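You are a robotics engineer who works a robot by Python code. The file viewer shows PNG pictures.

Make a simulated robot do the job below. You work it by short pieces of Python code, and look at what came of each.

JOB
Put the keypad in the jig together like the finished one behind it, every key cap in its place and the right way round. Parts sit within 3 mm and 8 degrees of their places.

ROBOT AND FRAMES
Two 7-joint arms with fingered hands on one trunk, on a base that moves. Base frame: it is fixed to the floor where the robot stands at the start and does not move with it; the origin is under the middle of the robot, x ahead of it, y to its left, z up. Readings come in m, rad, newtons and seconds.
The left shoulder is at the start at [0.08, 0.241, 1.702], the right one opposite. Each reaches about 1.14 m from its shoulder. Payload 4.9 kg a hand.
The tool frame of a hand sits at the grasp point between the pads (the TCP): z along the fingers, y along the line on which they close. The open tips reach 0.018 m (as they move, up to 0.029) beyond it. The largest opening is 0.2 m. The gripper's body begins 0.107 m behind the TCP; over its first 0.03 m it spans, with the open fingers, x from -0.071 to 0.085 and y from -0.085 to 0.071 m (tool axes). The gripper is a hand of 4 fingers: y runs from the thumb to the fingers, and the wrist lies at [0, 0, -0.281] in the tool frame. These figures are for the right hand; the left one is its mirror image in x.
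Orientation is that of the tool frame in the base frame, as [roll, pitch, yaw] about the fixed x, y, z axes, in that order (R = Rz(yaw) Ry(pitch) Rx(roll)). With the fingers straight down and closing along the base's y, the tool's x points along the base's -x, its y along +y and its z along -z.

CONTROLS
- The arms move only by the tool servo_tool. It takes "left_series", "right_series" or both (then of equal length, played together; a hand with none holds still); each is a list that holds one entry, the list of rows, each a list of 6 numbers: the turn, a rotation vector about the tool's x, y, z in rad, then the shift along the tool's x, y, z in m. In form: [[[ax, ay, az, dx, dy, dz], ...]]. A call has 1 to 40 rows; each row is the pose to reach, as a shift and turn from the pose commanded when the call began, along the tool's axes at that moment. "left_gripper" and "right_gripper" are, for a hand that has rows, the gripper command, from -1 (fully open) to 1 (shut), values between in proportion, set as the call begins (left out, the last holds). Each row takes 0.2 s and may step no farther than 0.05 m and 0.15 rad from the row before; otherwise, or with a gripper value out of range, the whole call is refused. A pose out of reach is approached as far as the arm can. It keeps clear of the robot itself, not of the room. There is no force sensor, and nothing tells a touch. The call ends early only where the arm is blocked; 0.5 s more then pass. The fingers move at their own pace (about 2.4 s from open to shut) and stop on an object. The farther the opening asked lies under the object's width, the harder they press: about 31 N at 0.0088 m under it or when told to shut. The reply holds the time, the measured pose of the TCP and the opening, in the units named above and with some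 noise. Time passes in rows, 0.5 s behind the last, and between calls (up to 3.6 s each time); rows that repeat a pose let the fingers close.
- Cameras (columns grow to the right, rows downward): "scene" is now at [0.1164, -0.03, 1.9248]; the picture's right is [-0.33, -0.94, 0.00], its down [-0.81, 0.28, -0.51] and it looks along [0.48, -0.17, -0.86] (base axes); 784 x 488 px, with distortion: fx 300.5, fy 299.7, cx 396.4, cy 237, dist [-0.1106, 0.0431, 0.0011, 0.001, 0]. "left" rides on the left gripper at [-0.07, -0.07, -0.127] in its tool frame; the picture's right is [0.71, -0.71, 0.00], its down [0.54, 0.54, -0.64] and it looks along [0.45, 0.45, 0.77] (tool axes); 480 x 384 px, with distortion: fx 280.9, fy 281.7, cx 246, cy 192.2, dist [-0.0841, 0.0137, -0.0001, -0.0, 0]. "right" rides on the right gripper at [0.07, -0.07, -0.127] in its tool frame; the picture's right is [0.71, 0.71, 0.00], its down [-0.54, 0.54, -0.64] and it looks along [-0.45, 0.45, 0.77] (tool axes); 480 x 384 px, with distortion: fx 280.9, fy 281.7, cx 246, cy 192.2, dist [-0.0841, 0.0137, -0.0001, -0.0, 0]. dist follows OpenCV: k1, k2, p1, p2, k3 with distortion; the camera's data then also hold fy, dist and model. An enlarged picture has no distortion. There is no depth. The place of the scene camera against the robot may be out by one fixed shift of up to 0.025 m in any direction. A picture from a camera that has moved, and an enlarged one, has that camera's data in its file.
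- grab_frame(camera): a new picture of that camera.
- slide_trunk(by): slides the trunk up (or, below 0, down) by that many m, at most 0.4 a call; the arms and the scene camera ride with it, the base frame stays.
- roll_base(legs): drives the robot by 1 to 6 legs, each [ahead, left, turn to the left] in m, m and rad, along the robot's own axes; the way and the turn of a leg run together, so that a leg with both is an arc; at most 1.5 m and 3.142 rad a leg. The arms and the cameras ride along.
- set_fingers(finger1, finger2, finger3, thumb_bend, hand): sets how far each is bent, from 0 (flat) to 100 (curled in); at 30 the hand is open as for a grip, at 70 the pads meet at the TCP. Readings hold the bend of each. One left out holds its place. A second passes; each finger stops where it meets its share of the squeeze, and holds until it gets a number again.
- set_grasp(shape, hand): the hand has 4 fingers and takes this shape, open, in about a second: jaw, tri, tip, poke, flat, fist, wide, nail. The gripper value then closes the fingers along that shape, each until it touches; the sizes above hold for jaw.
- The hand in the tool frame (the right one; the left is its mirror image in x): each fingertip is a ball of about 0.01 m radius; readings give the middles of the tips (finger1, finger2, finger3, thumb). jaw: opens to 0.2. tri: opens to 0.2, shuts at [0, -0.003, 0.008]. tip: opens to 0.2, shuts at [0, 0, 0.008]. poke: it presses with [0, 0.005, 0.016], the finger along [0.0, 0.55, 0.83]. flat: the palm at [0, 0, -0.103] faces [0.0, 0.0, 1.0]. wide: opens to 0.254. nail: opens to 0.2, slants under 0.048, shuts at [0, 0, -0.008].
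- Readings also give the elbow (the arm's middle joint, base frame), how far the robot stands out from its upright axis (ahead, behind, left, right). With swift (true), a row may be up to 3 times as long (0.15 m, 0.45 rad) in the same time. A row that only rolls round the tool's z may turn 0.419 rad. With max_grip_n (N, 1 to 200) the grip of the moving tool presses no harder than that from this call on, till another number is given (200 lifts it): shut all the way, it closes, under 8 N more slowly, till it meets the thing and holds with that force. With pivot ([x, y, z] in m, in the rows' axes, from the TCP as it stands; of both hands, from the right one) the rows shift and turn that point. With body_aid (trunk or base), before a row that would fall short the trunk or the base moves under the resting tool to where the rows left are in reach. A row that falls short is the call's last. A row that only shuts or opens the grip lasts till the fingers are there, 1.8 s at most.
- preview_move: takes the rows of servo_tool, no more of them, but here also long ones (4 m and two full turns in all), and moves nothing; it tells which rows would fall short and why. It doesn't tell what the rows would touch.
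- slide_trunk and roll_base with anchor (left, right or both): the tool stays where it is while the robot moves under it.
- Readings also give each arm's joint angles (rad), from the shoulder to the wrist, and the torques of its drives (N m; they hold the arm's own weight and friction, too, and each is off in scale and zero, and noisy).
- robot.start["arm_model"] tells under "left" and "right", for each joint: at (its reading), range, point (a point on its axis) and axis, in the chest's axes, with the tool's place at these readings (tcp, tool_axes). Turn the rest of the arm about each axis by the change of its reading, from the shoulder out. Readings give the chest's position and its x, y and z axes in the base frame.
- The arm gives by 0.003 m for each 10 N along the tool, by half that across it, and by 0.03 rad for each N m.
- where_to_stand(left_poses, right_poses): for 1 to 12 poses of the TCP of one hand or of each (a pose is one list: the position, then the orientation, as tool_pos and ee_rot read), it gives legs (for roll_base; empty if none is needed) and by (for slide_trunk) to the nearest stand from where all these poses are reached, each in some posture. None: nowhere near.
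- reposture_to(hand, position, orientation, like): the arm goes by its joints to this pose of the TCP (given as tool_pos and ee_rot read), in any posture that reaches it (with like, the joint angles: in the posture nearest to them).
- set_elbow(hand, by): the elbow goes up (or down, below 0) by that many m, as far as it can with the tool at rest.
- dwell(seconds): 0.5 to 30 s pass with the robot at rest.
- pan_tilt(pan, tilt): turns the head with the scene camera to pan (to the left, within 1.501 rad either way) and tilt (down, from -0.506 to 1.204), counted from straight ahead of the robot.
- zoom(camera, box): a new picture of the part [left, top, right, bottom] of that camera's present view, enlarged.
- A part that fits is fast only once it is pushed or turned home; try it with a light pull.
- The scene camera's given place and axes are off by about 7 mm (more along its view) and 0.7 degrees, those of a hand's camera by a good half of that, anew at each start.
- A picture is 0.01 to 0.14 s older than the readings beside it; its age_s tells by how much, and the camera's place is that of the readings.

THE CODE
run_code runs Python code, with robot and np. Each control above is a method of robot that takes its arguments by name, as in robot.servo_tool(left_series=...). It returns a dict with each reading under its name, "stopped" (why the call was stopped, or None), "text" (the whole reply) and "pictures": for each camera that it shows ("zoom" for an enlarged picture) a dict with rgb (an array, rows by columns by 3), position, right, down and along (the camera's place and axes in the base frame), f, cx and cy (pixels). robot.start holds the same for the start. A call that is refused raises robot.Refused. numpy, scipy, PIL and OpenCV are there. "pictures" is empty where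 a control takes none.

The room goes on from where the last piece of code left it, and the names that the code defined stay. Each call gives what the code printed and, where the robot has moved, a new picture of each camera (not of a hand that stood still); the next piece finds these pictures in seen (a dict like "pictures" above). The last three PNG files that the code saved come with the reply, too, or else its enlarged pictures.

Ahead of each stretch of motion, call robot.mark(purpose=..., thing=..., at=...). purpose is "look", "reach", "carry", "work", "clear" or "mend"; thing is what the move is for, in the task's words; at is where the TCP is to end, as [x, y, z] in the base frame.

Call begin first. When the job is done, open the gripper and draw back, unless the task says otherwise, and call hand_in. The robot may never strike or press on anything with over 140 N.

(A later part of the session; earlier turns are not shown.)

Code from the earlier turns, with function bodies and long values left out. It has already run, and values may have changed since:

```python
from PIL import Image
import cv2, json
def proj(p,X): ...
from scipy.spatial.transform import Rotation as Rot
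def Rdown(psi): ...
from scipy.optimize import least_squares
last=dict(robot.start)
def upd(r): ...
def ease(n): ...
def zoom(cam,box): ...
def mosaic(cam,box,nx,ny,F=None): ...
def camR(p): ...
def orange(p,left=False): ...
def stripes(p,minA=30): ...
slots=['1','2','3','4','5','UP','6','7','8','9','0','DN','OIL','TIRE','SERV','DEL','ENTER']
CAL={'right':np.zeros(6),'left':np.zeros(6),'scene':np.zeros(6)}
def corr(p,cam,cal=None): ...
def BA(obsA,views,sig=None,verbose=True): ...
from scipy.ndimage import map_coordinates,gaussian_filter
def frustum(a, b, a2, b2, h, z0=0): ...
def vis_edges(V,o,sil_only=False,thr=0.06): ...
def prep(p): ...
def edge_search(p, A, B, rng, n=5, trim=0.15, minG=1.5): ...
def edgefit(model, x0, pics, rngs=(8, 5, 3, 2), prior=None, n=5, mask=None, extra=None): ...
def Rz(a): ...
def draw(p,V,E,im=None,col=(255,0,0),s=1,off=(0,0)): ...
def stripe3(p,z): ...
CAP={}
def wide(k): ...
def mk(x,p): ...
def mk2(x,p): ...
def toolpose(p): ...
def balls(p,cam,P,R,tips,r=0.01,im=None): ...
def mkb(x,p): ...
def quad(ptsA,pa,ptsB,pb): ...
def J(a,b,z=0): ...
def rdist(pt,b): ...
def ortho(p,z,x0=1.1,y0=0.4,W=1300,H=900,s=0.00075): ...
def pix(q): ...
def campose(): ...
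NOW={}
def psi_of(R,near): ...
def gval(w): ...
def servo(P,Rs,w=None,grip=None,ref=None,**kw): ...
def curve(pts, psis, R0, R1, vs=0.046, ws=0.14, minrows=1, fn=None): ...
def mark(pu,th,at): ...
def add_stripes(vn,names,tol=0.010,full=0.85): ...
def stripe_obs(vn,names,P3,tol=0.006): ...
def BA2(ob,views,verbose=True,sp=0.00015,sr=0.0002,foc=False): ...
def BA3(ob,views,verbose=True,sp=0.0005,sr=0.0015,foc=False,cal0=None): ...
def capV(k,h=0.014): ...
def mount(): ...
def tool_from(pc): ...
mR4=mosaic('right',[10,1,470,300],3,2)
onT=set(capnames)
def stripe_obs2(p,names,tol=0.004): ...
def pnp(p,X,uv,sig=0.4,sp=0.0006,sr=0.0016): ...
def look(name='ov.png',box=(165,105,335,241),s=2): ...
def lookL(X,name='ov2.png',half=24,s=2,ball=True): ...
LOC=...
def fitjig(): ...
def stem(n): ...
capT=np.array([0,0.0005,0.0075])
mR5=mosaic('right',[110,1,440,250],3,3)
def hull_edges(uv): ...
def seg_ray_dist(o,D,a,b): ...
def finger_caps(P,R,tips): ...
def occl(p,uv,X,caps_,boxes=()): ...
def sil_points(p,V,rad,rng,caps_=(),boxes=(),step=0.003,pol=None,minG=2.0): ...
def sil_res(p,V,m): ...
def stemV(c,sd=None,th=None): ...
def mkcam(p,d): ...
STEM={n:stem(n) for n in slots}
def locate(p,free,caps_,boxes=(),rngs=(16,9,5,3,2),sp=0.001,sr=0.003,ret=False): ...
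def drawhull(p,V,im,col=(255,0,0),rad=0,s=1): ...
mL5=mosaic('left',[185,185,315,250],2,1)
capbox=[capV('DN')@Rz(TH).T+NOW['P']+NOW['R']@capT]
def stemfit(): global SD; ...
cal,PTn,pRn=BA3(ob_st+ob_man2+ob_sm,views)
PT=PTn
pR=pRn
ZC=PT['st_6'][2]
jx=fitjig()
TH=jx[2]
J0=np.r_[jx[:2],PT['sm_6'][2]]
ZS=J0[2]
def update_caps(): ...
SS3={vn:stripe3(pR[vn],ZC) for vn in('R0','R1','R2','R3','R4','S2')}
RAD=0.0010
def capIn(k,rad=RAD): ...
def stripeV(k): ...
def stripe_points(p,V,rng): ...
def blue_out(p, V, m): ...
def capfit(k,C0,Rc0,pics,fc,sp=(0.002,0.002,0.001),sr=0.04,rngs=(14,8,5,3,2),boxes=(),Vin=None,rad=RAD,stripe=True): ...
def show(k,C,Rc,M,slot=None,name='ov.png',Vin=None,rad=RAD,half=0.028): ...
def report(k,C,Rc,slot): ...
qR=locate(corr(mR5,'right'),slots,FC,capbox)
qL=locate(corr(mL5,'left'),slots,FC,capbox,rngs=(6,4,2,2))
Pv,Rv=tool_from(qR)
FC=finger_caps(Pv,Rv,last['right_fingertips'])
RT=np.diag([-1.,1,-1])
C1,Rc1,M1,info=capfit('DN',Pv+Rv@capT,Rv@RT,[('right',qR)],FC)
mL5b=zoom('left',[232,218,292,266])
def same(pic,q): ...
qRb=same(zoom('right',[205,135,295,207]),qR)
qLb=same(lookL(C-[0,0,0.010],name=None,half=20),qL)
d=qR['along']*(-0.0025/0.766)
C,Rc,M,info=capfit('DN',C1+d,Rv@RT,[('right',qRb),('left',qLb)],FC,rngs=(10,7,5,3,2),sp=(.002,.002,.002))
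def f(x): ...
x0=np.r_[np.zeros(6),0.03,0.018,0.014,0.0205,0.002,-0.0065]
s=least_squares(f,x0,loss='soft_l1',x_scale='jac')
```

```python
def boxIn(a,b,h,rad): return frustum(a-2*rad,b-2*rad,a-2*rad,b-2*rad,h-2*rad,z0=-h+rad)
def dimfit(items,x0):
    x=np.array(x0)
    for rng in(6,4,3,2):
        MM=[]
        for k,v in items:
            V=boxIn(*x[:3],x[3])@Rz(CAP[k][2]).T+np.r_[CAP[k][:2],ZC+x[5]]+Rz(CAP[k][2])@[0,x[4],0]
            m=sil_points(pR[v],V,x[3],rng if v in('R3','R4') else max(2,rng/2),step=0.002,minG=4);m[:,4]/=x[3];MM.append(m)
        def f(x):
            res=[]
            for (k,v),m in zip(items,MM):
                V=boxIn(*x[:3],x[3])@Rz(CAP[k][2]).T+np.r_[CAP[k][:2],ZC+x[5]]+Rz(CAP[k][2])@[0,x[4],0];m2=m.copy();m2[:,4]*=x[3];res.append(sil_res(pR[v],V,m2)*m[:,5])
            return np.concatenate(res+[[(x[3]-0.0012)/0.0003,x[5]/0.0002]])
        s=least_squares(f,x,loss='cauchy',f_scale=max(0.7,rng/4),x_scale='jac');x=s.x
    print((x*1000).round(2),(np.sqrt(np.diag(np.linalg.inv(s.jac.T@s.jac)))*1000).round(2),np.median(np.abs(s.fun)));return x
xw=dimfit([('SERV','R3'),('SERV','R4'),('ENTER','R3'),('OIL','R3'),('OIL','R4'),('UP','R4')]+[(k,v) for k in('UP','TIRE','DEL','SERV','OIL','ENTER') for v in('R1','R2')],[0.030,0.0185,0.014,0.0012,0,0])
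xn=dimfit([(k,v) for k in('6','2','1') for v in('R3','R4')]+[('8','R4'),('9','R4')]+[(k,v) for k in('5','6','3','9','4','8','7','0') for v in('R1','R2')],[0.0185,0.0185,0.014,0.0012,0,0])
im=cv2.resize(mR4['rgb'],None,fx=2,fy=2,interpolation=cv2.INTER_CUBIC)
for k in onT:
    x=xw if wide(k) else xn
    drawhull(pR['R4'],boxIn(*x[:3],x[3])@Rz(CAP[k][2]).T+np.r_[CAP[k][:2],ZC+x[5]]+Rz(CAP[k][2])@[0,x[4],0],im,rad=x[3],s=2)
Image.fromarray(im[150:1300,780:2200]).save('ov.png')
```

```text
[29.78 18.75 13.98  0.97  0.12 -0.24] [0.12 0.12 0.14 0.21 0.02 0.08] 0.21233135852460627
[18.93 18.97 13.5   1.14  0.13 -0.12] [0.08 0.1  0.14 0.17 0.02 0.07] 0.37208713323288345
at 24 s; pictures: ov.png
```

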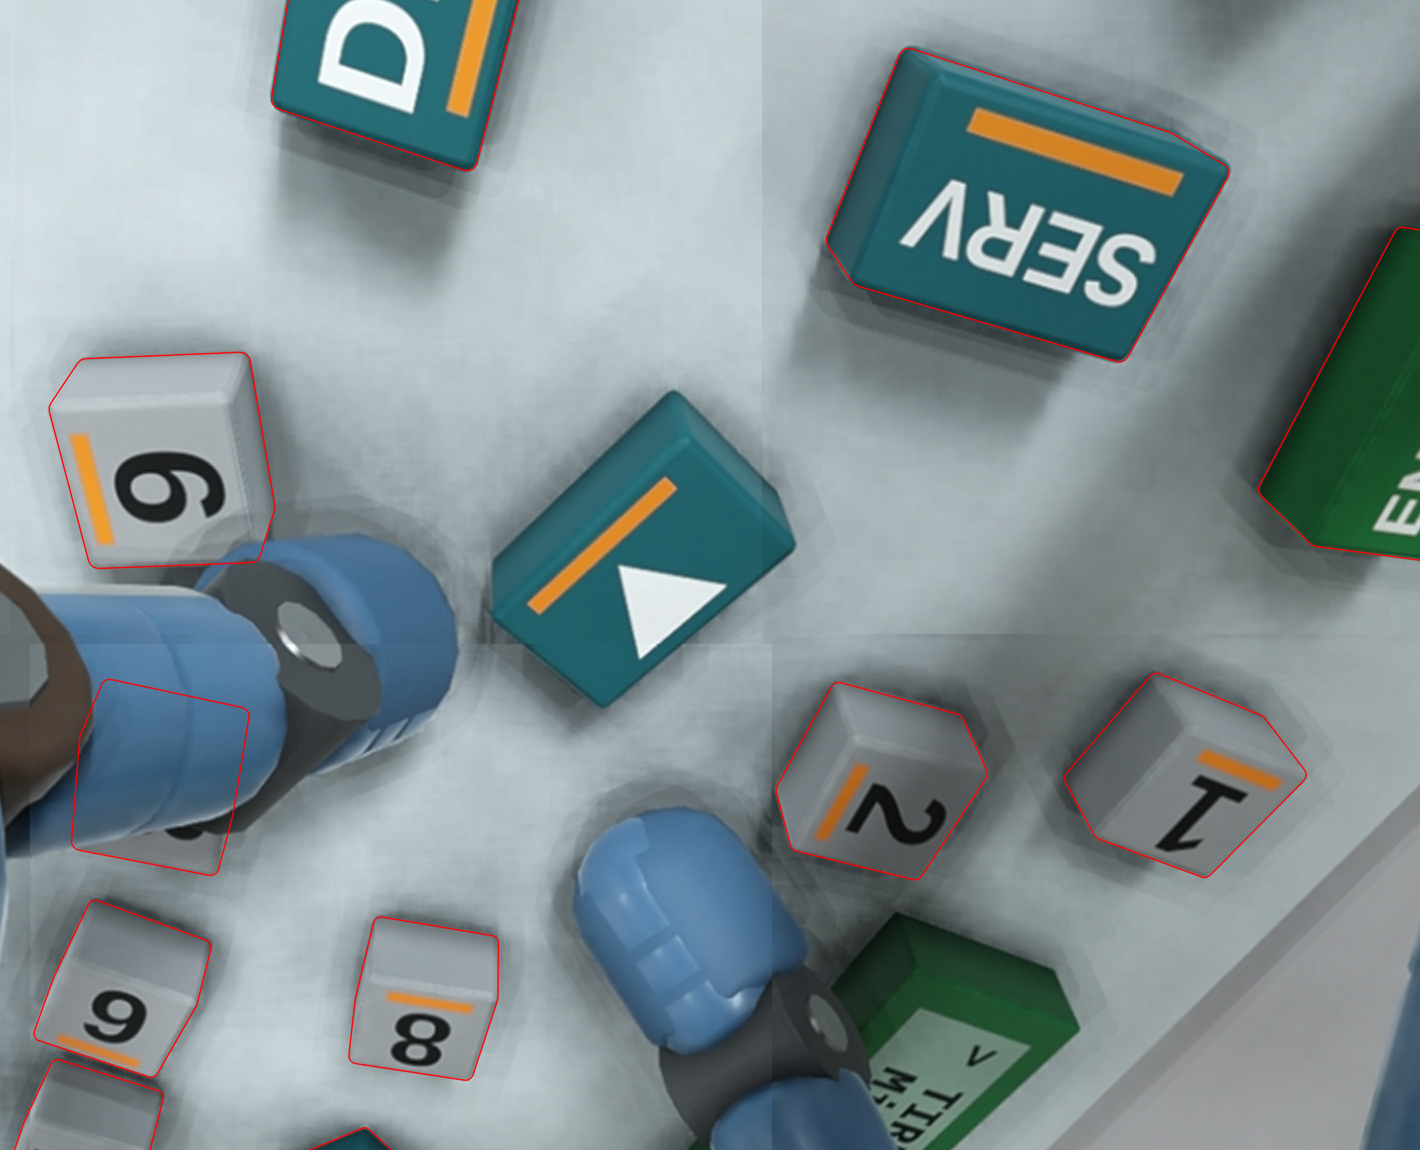

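```python
RAD=0.0011;SO=0.00663
def capW(k): return 0.0299 if wide(k) else 0.0189
def capIn(k,rad=RAD): return boxIn(capW(k),0.0189,0.0139,rad)
def capV(k,h=0.014): return frustum(capW(k),0.019,capW(k),0.019,h,z0=-h)
def stripeV(k):
    L=0.0205 if wide(k) else 0.0123
    return frustum(L,0.00195,L,0.00195,0,z0=0.0002)[:4]+[0,-SO,0]
for k in onT: CAP[k][:2]=(PT['st_'+k]+SO*np.array([-np.sin(CAP[k][2]),np.cos(CAP[k][2]),0]))[:2]
C,Rc,M,info=capfit('DN',C,Rv@RT,[('right',qRb),('left',qLb)],FC,rngs=(8,6,4,3,2),sp=(.002,.002,.002),rad=RAD);print(info);e,rv=report('DN',C,Rc,'DN');print('in tool',Rv.T@(C-Pv)*1000,np.degrees(Rot.from_matrix((Rv@RT).T@Rc).as_rotvec()))
show('DN',C,Rc,M,'DN',rad=RAD)
C1,Rc1,M1,info=capfit('DN',C,Rv@RT,[('right',qRb)],FC,rngs=(6,4,3,2),sp=(.003,.003,.003),rad=RAD);print(info);report('DN',C1,Rc1,'DN');
```

```text
{'n': [28, 13, 21], 'med': 0.43, 'sd': array([0.29, 0.26, 0.27, 0.07, 0.05, 0.07])}
DN: bottom - stem top (right,up,z) mm [ 0.97 -1.8   6.69]  rot deg [-0.19 -0.   -0.38]
in tool [ 0.3916 -0.4832  5.4906] [-0.4918  0.294  -0.4607]
{'n': [28, 13], 'med': 0.17, 'sd': array([0.3 , 0.35, 0.23, 0.1 , 0.12, 0.22])}
DN: bottom - stem top (right,up,z) mm [ 1.35 -1.33  5.78]  rot deg [-0.22 -0.15  0.07]
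at 24 s; pictures: ov.png
```

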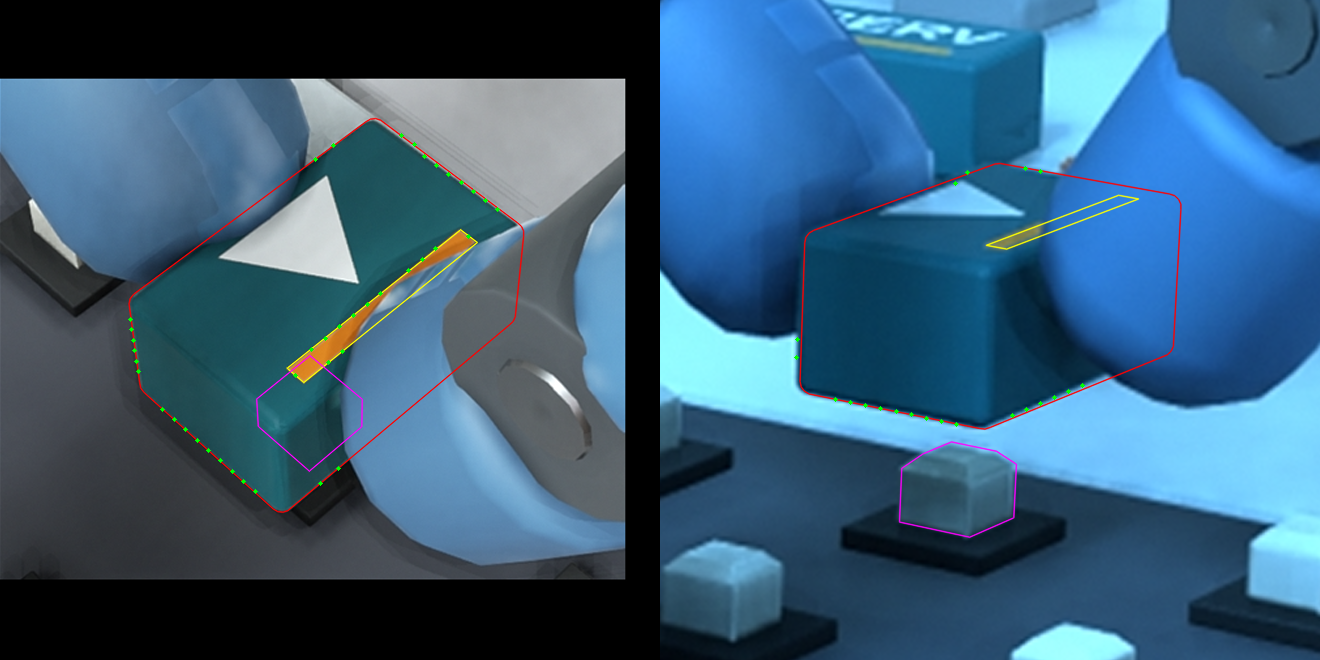

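```python
mark('carry','down arrow key cap',NOW['cmd'][0])
r=upd(robot.set_fingers(finger1=0,finger3=0,hand='right'))
print(r['time'],r['right_fingertips'],r['right_bend'],r['right_gripper_width'],r['right_shape'])
placed={}
def placedV(n): return capV(n)@Rz(TH).T+placed[n]
def measure(k,slot,capT,RTk=RT,z_hint=None,name='ov.png',rngs=(10,7,5,3,2)):
    free=[n for n in slots if n not in placed]
    mR=mosaic('right',[150,20,420,230],2,2);cz=zoom('right',[205,135,295,207])
    P_,R_=toolpose(mR);tips=last['right_fingertips'];FC=finger_caps(P_,R_,tips)
    bx=[capV(k)@(R_@RTk).T+P_+R_@capT];pb=[placedV(n) for n in placed]
    qR=locate(corr(mR,'right'),free,FC,bx+pb,rngs=(12,7,4,2,2))
    Pv,Rv=tool_from(qR);FC=finger_caps(Pv,Rv,tips);C0=Pv+Rv@capT
    mL=mosaic('left',[185,185,315,250],2,1)
    qL=locate(corr(mL,'left'),free,FC,bx+pb,rngs=(8,5,3,2))
    qLb=same(lookL(C0-[0,0,0.010],name=None,half=20),qL);qRb=same(cz,qR)
    C,Rc,M,info=capfit(k,C0,Rv@RTk,[('right',qRb),('left',qLb)],FC,rngs=rngs,sp=(.002,.002,.002),rad=RAD,boxes=pb);print(info)
    e,rv=report(k,C,Rc,slot);show(k,C,Rc,M,slot,rad=RAD,name=name)
    cT=Rv.T@(C-Pv);print('in tool',(cT*1000).round(2),np.degrees(Rot.from_matrix((Rv@RTk).T@Rc).as_rotvec()).round(2),'vision-cmd',((Pv-NOW['cmd'][0])*1000).round(2),np.degrees(Rot.from_matrix(Rv@NOW['cmd'][1].T).as_rotvec()).round(2))
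    return dict(C=C,Rc=Rc,e=e,rv=rv,capT=cT,RT=Rv.T@Rc,Pv=Pv,Rv=Rv,qR=qR,qL=qL,qRb=qRb,qLb=qLb,M=M)
m=measure('DN','DN',Rv.T@(C-Pv))
```

```text
25.2 [[0.125, 0.0004, 0.0013], [-0.0005, 0.0175, 0.0074], [-0.1272, 0.0006, -0.0001], [-0.0004, -0.0157, 0.007]] [20.0, 68.0, 18.0, 67.0] 0.1113 fingers
locate ['3', '4', '5', 'UP', '8', '9', '0', 'SERV', 'DEL', 'ENTER'] d [-1.24  0.71  1.05 -0.11 -1.16  0.19] med 0.26
locate ['1', '2', '3', '5', 'UP', '6', '7', '8', '9', '0', 'DN', 'OIL', 'TIRE', 'SERV', 'DEL', 'ENTER'] d [ 0.14  2.16 -0.51 -0.49 -0.22  1.25] med 0.11
{'n': [29, 13, 21], 'med': 0.36, 'sd': array([0.28, 0.23, 0.25, 0.06, 0.04, 0.07])}
DN: bottom - stem top (right,up,z) mm [ 1.35 -1.57  5.87]  rot deg [ 0.12  0.11 -0.05]
in tool [ 0.21 -0.31  5.96] [-0.16  0.33 -0.12] vision-cmd [-0.28 -1.62 -0.06] [-0.17 -0.31  0.17]
at 25 s; pictures: scene, right, ov.png
```

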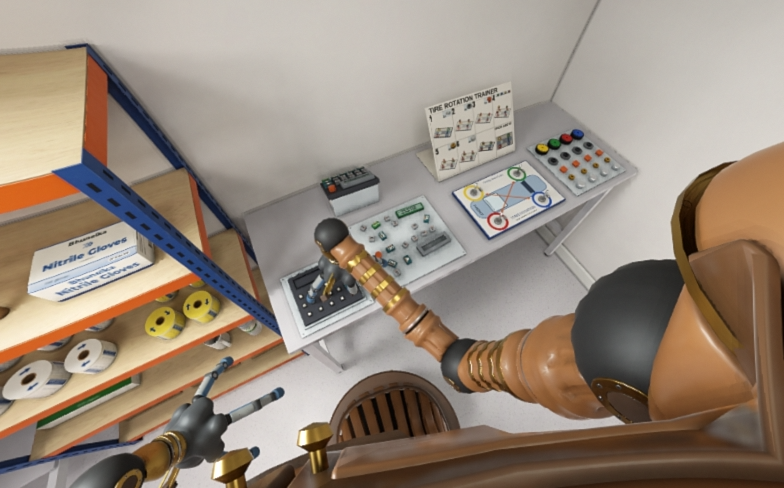

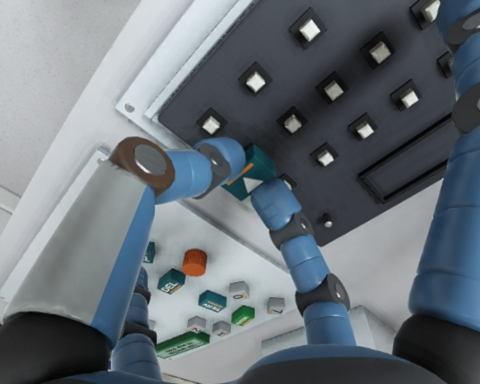

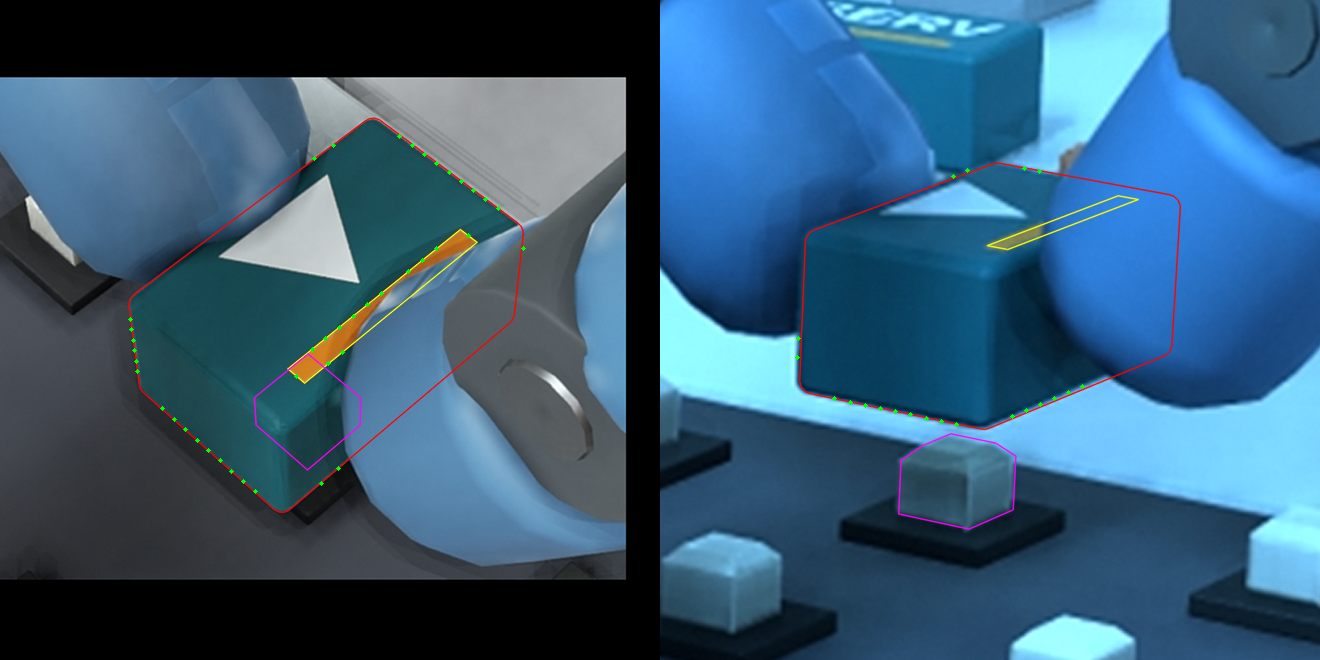

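```python
g=zoom('left',[150,170,340,300]);Image.fromarray(cv2.resize(balls(g,'left',m['Pv'],m['Rv'],last['right_fingertips'])[::-1,::-1],None,fx=2,fy=2,interpolation=cv2.INTER_CUBIC)).save('ov2.png')
print(robot.preview_move(right_series=[[[0,0,0,0,0,0]]])['text'])
print(last['text'])
```

```text
every row is in reach
right fingertips at the last pose, as now bent (base frame): [[0.584, 0.15, 0.914], [0.623, 0.03, 0.908], [0.628, -0.099, 0.915], [0.59, 0.024, 0.908]]
time: 25.2
left_tool_pos: [0.3326, 0.3621, 0.9842]
left_ee_rot: [2.823, -0.306, 0.073]
left_gripper_width: 0.2
left_shape: jaw
left_bend: [30.0, 30.0, 30.0, 30.0]
left_fingertips: [[-0.1097, -0.0003, 0.0078], [-0.0003, 0.1098, 0.0081], [0.1104, 0.0002, 0.0071], [-0.0003, -0.1095, 0.0075]]
left_joint angles: [-0.583, -1.162, 0.517, 2.417, 0.744, -0.967, -1.417]
left_joint torques: [-0.76, -17.78, 3.46, 16.28, 0.6, 0.41, -0.08]
left_elbow: [-0.143, 0.516, 1.3682]
right_tool_pos: [0.6067, 0.0272, 0.9158]
right_ee_rot: [3.139, 0.004, 1.744]
right_gripper_width: 0.1113
right_shape: fingers
right_bend: [20.0, 68.0, 18.0, 67.0]
right_fingertips: [[0.125, 0.0004, 0.0013], [-0.0005, 0.0175, 0.0074], [-0.1272, 0.0006, -0.0001], [-0.0004, -0.0157, 0.007]]
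right_joint angles: [-0.424, 0.066, -0.068, 1.747, 0.0, -1.812, 0.319]
right_joint torques: [-0.15, 17.07, 0.82, 13.16, 0.04, -0.07, 0.05]
right_elbow: [0.2427, -0.166, 1.1365]
trunk travel left (down, up): [-0.599, 0.241]
robot x, y, heading: [0.0986, 0.0407, 0.003]
stands out: [0.58, 0.324, 0.562, 0.342]
chest position: [0.0996, 0.043, 1.5807]
chest axes: [[1.0, 0.0018, -0.001], [-0.0018, 1.0, -0.0016], [0.001, 0.0016, 1.0]]
head pan, tilt: [-0.337, 1.033]
at 25 s; pictures: scene, ov2.png
```

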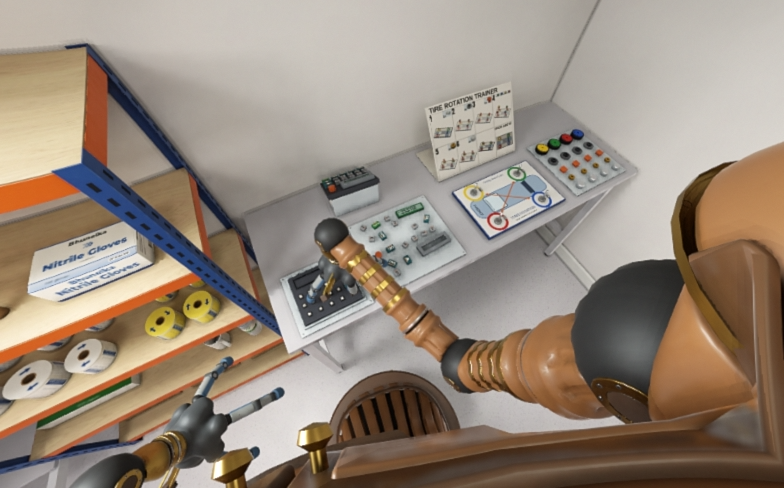

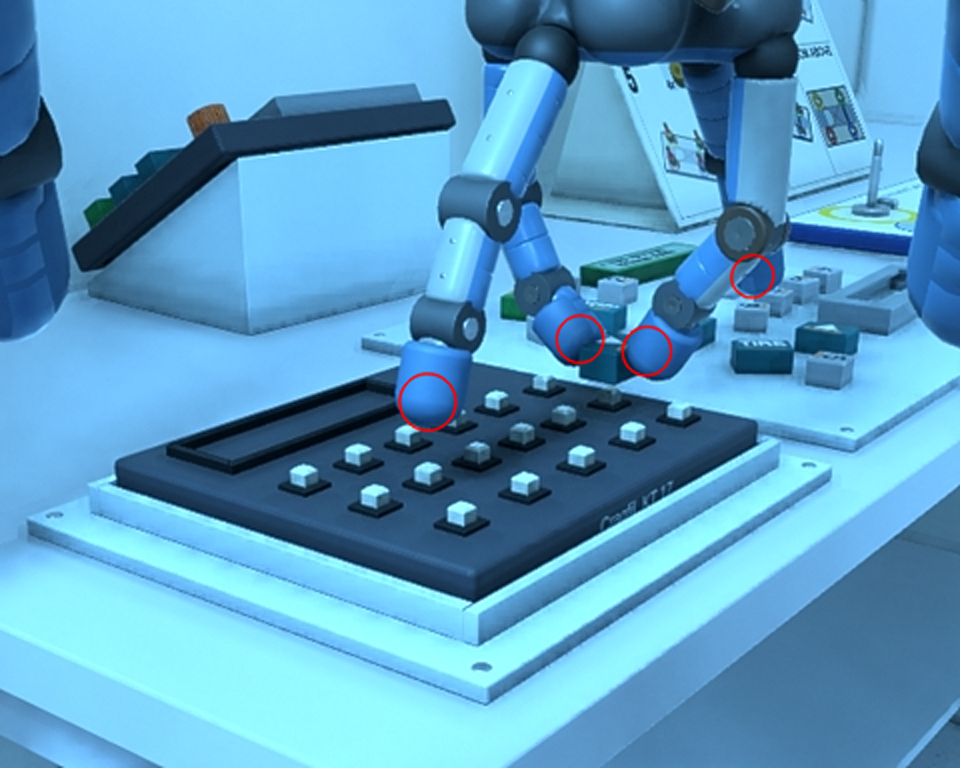

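```python
def jd(a,b,z): return Rz(TH)@np.array([a,b,z])/1000
c0,R0=NOW['cmd'];e=m['e']
a=c0+jd(-e[0],-e[1],0)
P=[a+jd(0,0,-2),a+jd(0,0,-4.3),a+jd(0,0,-6.3),a+jd(0,0,-e[2]-2.5)]
mark('carry','down arrow key cap',P[-1])
r=servo(P,[R0]*4,ref=NOW['cmd']);print(r['right_fingertips'],r['right_bend'],r['right_joint torques'])
m=measure('DN','DN',m['capT'],m['RT'])
```

```text
t=26.5 stop=None P=[0.6079 0.0275 0.9063] err_mm=[-0.79 -1.92  0.37] err_deg=[-0.29 -0.14  0.17] w=0.1132 tips=[-0.5 17.5  7.4],[ -0.4 -15.7   7. ] q7=0.321
[[0.127, 0.0003, -0.0005], [-0.0005, 0.0175, 0.0074], [-0.1288, 0.0, -0.001], [-0.0004, -0.0157, 0.007]] [19.0, 68.0, 17.0, 67.0] [0.14, 17.06, 0.5, 12.41, 0.09, -0.13, 0.13]
locate ['3', '4', '5', '8', '9', '0', 'SERV', 'DEL', 'ENTER'] d [-2.18  1.05  1.18 -0.25 -0.18  0.1 ] med 0.25
locate ['1', '2', '5', 'UP', '6', '7', '8', '9', '0', 'OIL', 'TIRE', 'SERV', 'DEL', 'ENTER'] d [ 0.35  2.19 -0.56 -0.47 -0.13  1.04] med 0.11
{'n': [29, 13, 20], 'med': 0.25, 'sd': array([0.34, 0.29, 0.26, 0.06, 0.05, 0.07])}
DN: bottom - stem top (right,up,z) mm [ 0.46 -0.18 -2.34]  rot deg [0.59 0.55 0.23]
in tool [ 0.06 -0.14  6.26] [0.51 0.55 0.3 ] vision-cmd [-0.67 -2.1   0.4 ] [-0.28 -0.29  0.15]
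at 26 s; pictures: scene, right, ov.png
```

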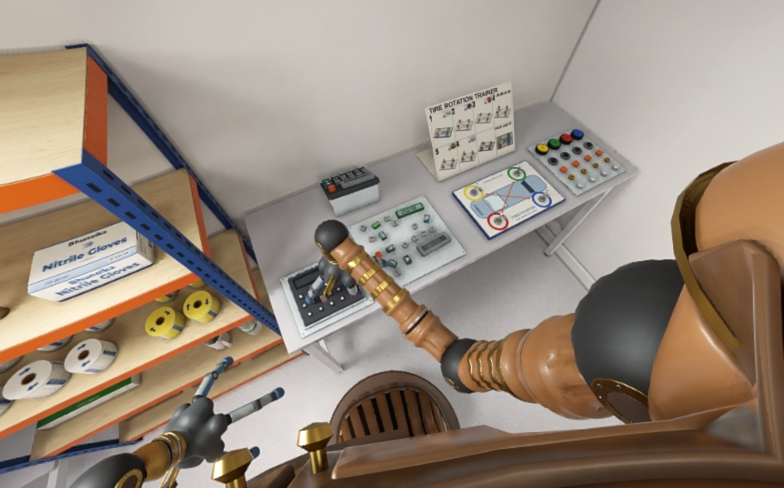

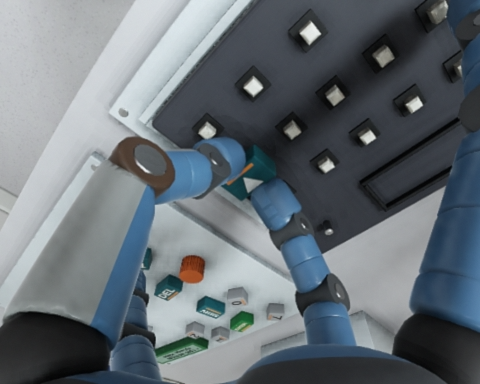

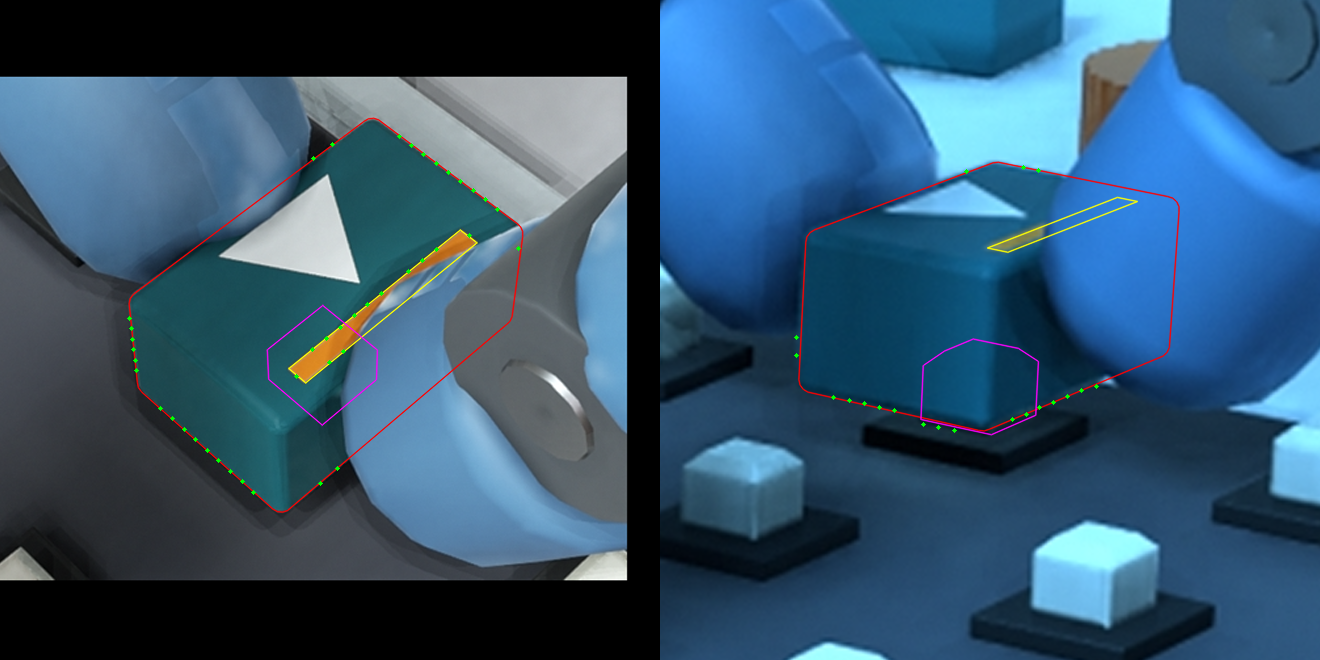

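```python
c0,R0=NOW['cmd']
P=[c0+jd(-0.2,0.1,-1.8),c0+jd(-0.3,0.1,-3.5),c0+jd(-0.3,0.1,-5.1)]
mark('work','down arrow key cap',P[-1])
r=servo(P,[R0]*3,ref=NOW['cmd']);print(r['right_fingertips'],r['right_bend'],r['right_joint torques'])
m=measure('DN','DN',m['capT'],m['RT'])
```

```text
t=27.2 stop=None P=[0.6081 0.0286 0.9028] err_mm=[-0.6  -1.18  1.96] err_deg=[-0.23 -0.24  0.27] w=0.1132 tips=[-0.5 17.5  7.4],[ -0.4 -15.7   7. ] q7=0.321
[[0.127, 0.0003, -0.0005], [-0.0005, 0.0175, 0.0074], [-0.1288, 0.0, -0.001], [-0.0004, -0.0157, 0.007]] [19.0, 68.0, 17.0, 67.0] [0.67, 15.8, 1.01, 10.66, 0.24, 0.32, 0.02]
locate ['4', '5', '8', '9', '0', 'SERV', 'DEL', 'ENTER'] d [-1.45  0.23  2.22 -0.38 -0.02 -0.08] med 0.25
locate ['1', '2', '5', 'UP', '6', '7', '8', '9', '0', 'OIL', 'TIRE', 'SERV', 'DEL', 'ENTER'] d [ 0.27  1.73 -0.53 -0.13 -0.1   1.43] med 0.13
{'n': [28, 15, 21], 'med': 0.38, 'sd': array([0.36, 0.26, 0.24, 0.07, 0.06, 0.09])}
DN: bottom - stem top (right,up,z) mm [-0.13 -0.2  -5.07]  rot deg [ 0.37 -0.38 -0.16]
in tool [-0.01 -0.27  5.65] [-0.31 -1.   -0.41] vision-cmd [-0.7  -1.52  2.17] [-0.21 -0.36  0.18]
at 27 s; pictures: scene, right, ov.png
```

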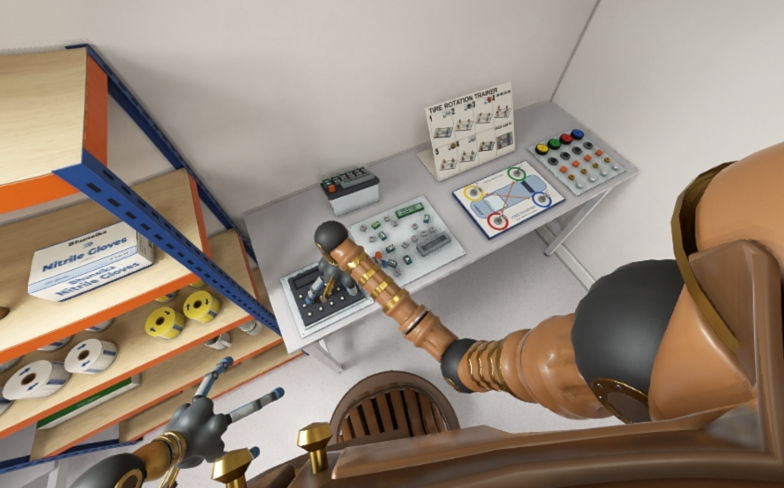

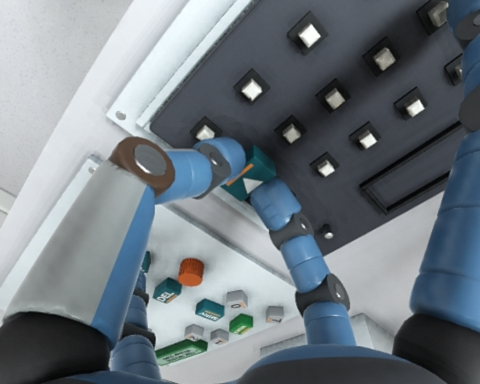

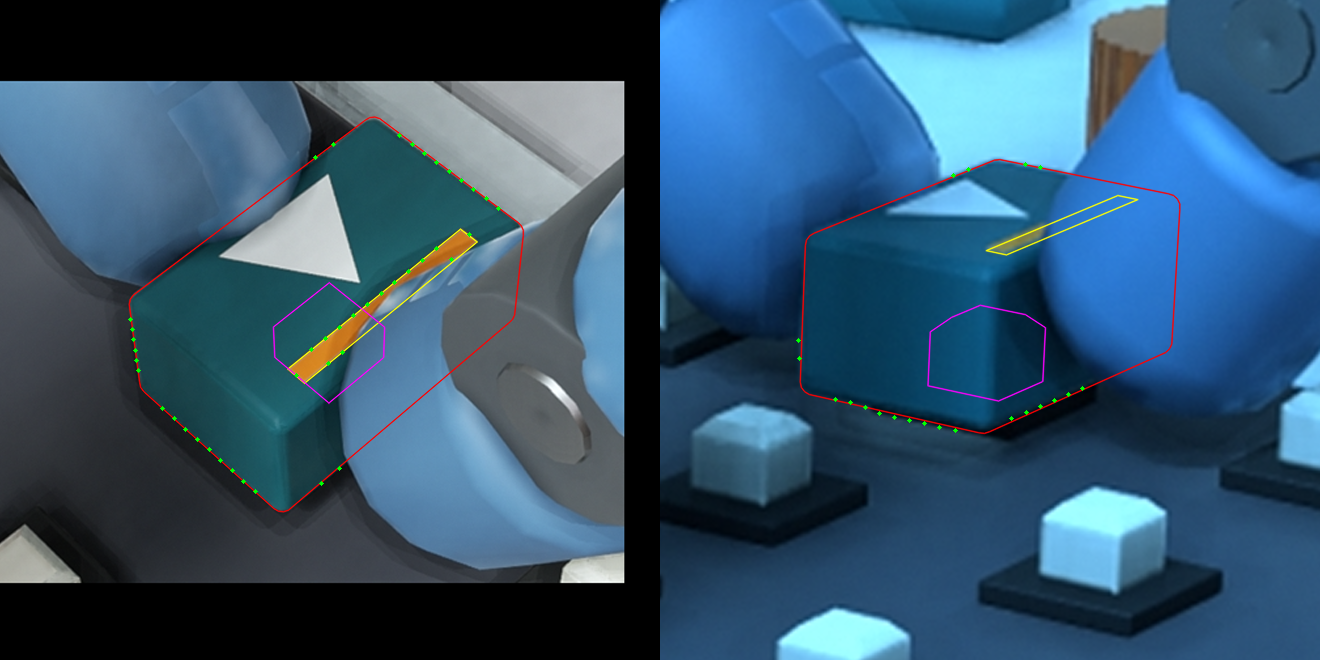

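```python
c0,R0=NOW['cmd']
P=[c0+jd(0,0,-1.8),c0+jd(0,0,-3.5)]
mark('work','down arrow key cap',P[-1])
r=servo(P,[R0]*2,ref=NOW['cmd']);print(r['right_fingertips'],r['right_bend'],r['right_joint torques'])
m=measure('DN','DN',m['capT'],m['RT'])
```

```text
t=28.0 stop=None P=[0.609  0.03   0.9015] err_mm=[0.24 0.23 4.16] err_deg=[-0.24 -0.3   0.28] w=0.1132 tips=[-0.5 17.5  7.4],[ -0.4 -15.7   7. ] q7=0.321
[[0.127, 0.0003, -0.0005], [-0.0005, 0.0175, 0.0074], [-0.1288, 0.0, -0.001], [-0.0004, -0.0157, 0.007]] [19.0, 68.0, 17.0, 67.0] [-0.77, 13.84, 0.2, 9.63, 0.5, 0.1, 0.1]
locate ['3', '4', '5', '8', '9', '0', 'SERV', 'DEL', 'ENTER'] d [-1.76 -0.45  2.59 -1.69 -0.21  0.36] med 0.23
locate ['1', '2', '5', 'UP', '6', '7', '8', '9', '0', 'OIL', 'TIRE', 'SERV', 'DEL', 'ENTER'] d [ 0.3   1.66 -0.55 -0.18 -0.16  0.91] med 0.12
{'n': [29, 16, 19], 'med': 0.4, 'sd': array([0.29, 0.23, 0.25, 0.06, 0.04, 0.06])}
DN: bottom - stem top (right,up,z) mm [ 0.05 -0.05 -5.97]  rot deg [ 0.46 -0.46 -0.1 ]
in tool [-0.29 -0.35  4.81] [ 0.03 -0.04  0.09] vision-cmd [-0.52 -1.38  3.92] [-0.24 -0.43  0.15]
at 28 s; pictures: scene, ov.png
```

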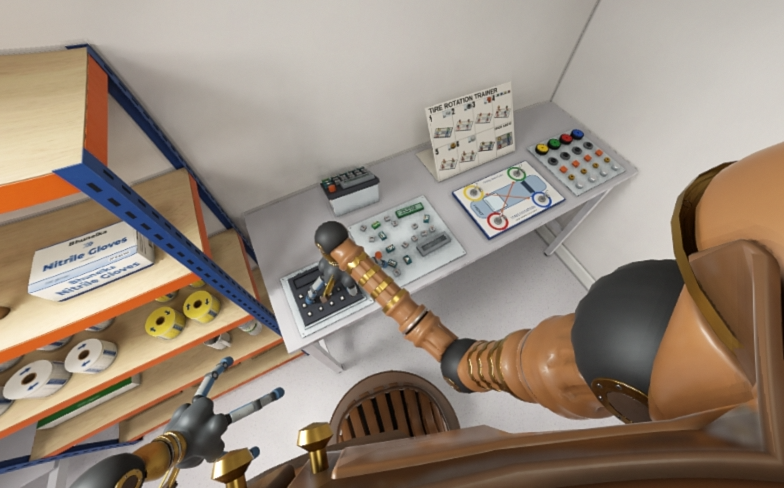

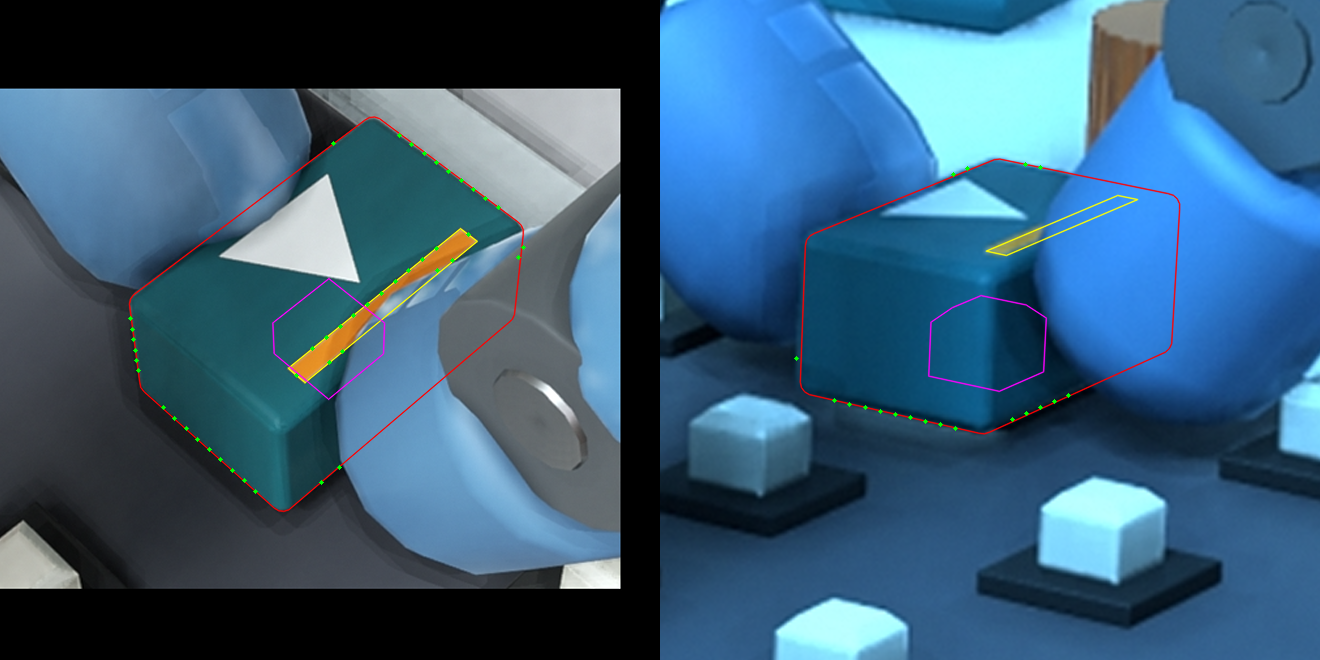

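```python
c0,R0=NOW['cmd']
P=[c0+jd(0,0,3),c0+jd(0,0,5.7)]
mark('work','down arrow key cap',P[-1])
r=servo(P,[R0]*2,ref=NOW['cmd']);print(r['right_fingertips'],r['right_bend'],r['right_joint torques'])
m=measure('DN','DN',m['capT']+[0,0,0.001],m['RT'])
```

```text
t=28.6 stop=None P=[0.6076 0.0292 0.9014] err_mm=[-1.17 -0.55 -1.63] err_deg=[-0.31 -0.13  0.26] w=0.1132 tips=[-0.5 17.5  7.4],[  0.5 -16.4   7.9] q7=0.321
[[0.127, 0.0003, -0.0005], [-0.0005, 0.0175, 0.0074], [-0.1288, 0.0, -0.001], [0.0005, -0.0164, 0.0079]] [19.0, 68.0, 17.0, 67.0] [-0.77, 16.88, -0.03, 13.48, 0.32, -0.05, 0.06]
locate ['4', '5', '8', '9', '0', 'SERV', 'DEL'] d [-2.28  0.52  2.   -0.48  1.13  0.42] med 0.31
locate ['1', '2', '5', 'UP', '6', '7', '8', '9', '0', 'OIL', 'TIRE', 'SERV', 'DEL', 'ENTER'] d [ 0.18  1.69 -0.6  -0.29 -0.24  1.33] med 0.12
{'n': [28, 15, 20], 'med': 0.31, 'sd': array([0.29, 0.24, 0.25, 0.06, 0.04, 0.06])}
DN: bottom - stem top (right,up,z) mm [ 0.14  0.08 -6.16]  rot deg [0.17 0.   0.01]
in tool [-0.13 -0.39  5.78] [-0.14  0.51  0.06] vision-cmd [-0.22 -1.68 -0.99] [-0.31 -0.29  0.2 ]
at 29 s; pictures: scene, ov.png
```

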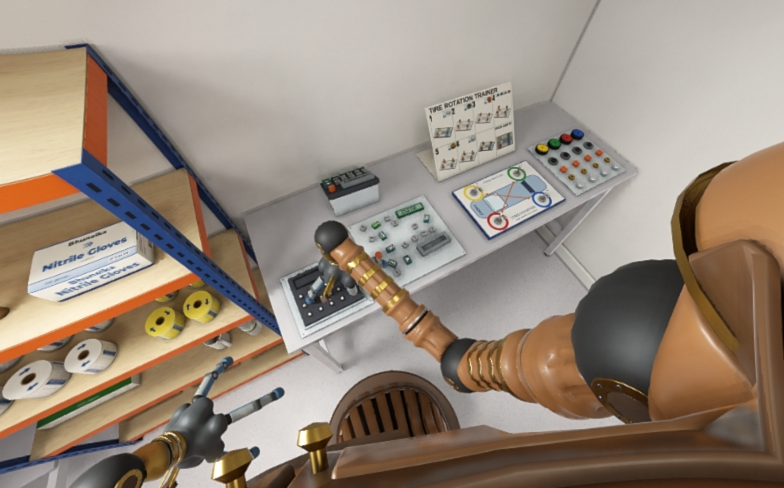

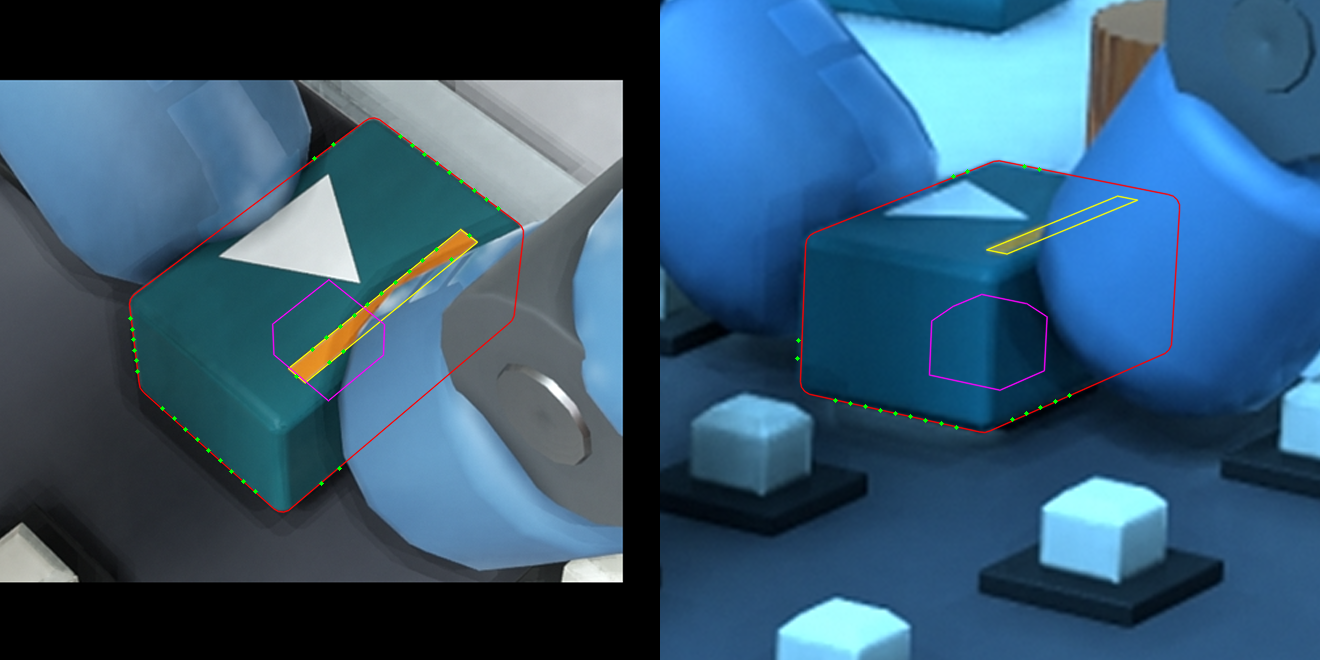

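```python
ZP=ZS-0.0060+0.0139   # top of a seated cap
placed['DN']=np.r_[STEM['DN'][:2],ZP]
mark('clear','down arrow key cap',NOW['cmd'][0])
r=upd(robot.set_fingers(finger2=63,thumb_bend=63,hand='right'));print(r['right_fingertips'],r['right_bend'])
```

```text
[[0.1381, -0.0001, -0.0086], [0.0001, 0.0261, 0.0087], [-0.1381, 0.0001, -0.0066], [0.0002, -0.0258, 0.0078]] [11.0, 63.0, 10.0, 63.0]
at 30 s; pictures: scene, right
```

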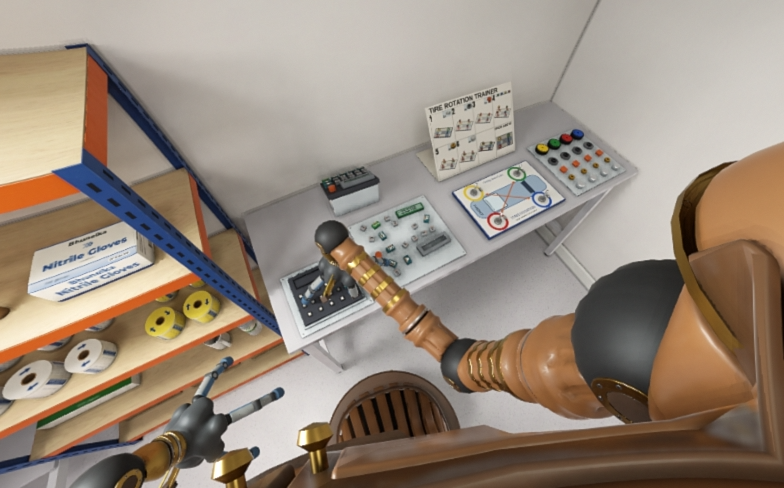

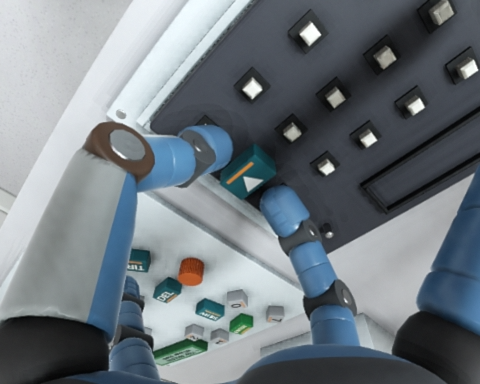

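```python
NAME={'UP':'up arrow','DN':'down arrow'}
def nm(k): return NAME.get(k,k)+' key cap'
def travel(tgt,psi,R1,up=0.05,down=0.04,zc=0.95,vs=0.044,a=0.12,b=0.82,ws=0.14):
    c0,R0=NOW['cmd'];ps0=psi_of(R0,NOW['psi'])
    pts=[c0,c0+[0,0,up],np.r_[c0[:2]*0.85+tgt[:2]*0.15,zc],np.r_[c0[:2]*0.1+tgt[:2]*0.9,zc],tgt+[0,0,down],tgt]
    sm=lambda t:np.clip((t-a)/(b-a),0,1)
    return curve(pts,(ps0,psi),R0,R1,vs=vs,ws=ws,fn=sm)
k='6';psi=CAP[k][2]+np.pi/2;R1=Rdown(psi)
tgt=np.r_[CAP[k][:2],ZC+0.036]
P,Rs=travel(tgt,psi,R1);print(np.array(P))
mark('reach',nm(k),tgt)
r=servo(P,Rs,w=0.030,grip=200,ref=NOW['cmd']);print(r['right_fingertips'],r['right_bend'],r['right_shape'])
def trayloc(k,name='ov.png'):
    mR=mosaic('right',[40,1,450,290],2,2);p=corr(mR,'right')
    o=stripe_obs2(p,onT,tol=0.005)
    q,d,rms=pnp(p,[PT['st_'+n] for n,_ in o],[uv for _,uv in o]);Pv,Rv=tool_from(q)
    print('seen',[n for n,_ in o],'rms',round(rms,2),'vision-cmd',((Pv-NOW['cmd'][0])*1000).round(2),np.degrees(Rot.from_matrix(Rv@NOW['cmd'][1].T).as_rotvec()).round(2))
    im=mR['rgb'].copy()
    for n in onT: drawhull(q,capIn(n)@Rz(CAP[n][2]).T+np.r_[CAP[n][:2],ZC],im,rad=RAD,col=(255,0,0) if n!=k else (0,255,0))
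    Image.fromarray(im).save(name);return q,Pv,Rv,o,mR
q,Pv,Rv,o,mR=trayloc(k)
```

```text
[[ 0.6094  0.0282  0.9166]
 [ 0.6163  0.011   0.9356]
 [ 0.6313 -0.0261  0.9446]
 [ 0.6467 -0.0643  0.9472]
 [ 0.6621 -0.1025  0.9472]
 [ 0.6775 -0.1407  0.9449]
 [ 0.6927 -0.1783  0.9378]
 [ 0.7006 -0.1979  0.9218]
 [ 0.7014 -0.1999  0.9083]]
t=32.1 stop=None P=[ 0.7009 -0.2002  0.9068] err_mm=[-0.56 -0.33 -1.52] err_deg=[-0.11  0.1   0.23] w=0.0288 tips=[ 0.1 24.   8.3],[  0.  -23.7   7.9] q7=-0.6
[[0.1459, -0.0004, -0.0134], [0.0001, 0.024, 0.0083], [-0.1447, -0.0004, -0.0111], [0.0, -0.0237, 0.0079]] [0.0, 64.0, 0.0, 64.0] tip
seen ['TIRE', 'UP', '6', 'DEL', 'SERV', '9', '8', '7', 'ENTER', 'OIL'] rms 0.26 vision-cmd [-0.31 -1.72 -0.  ] [0.03 0.1  0.21]
at 32 s; pictures: scene, right, ov.png
```

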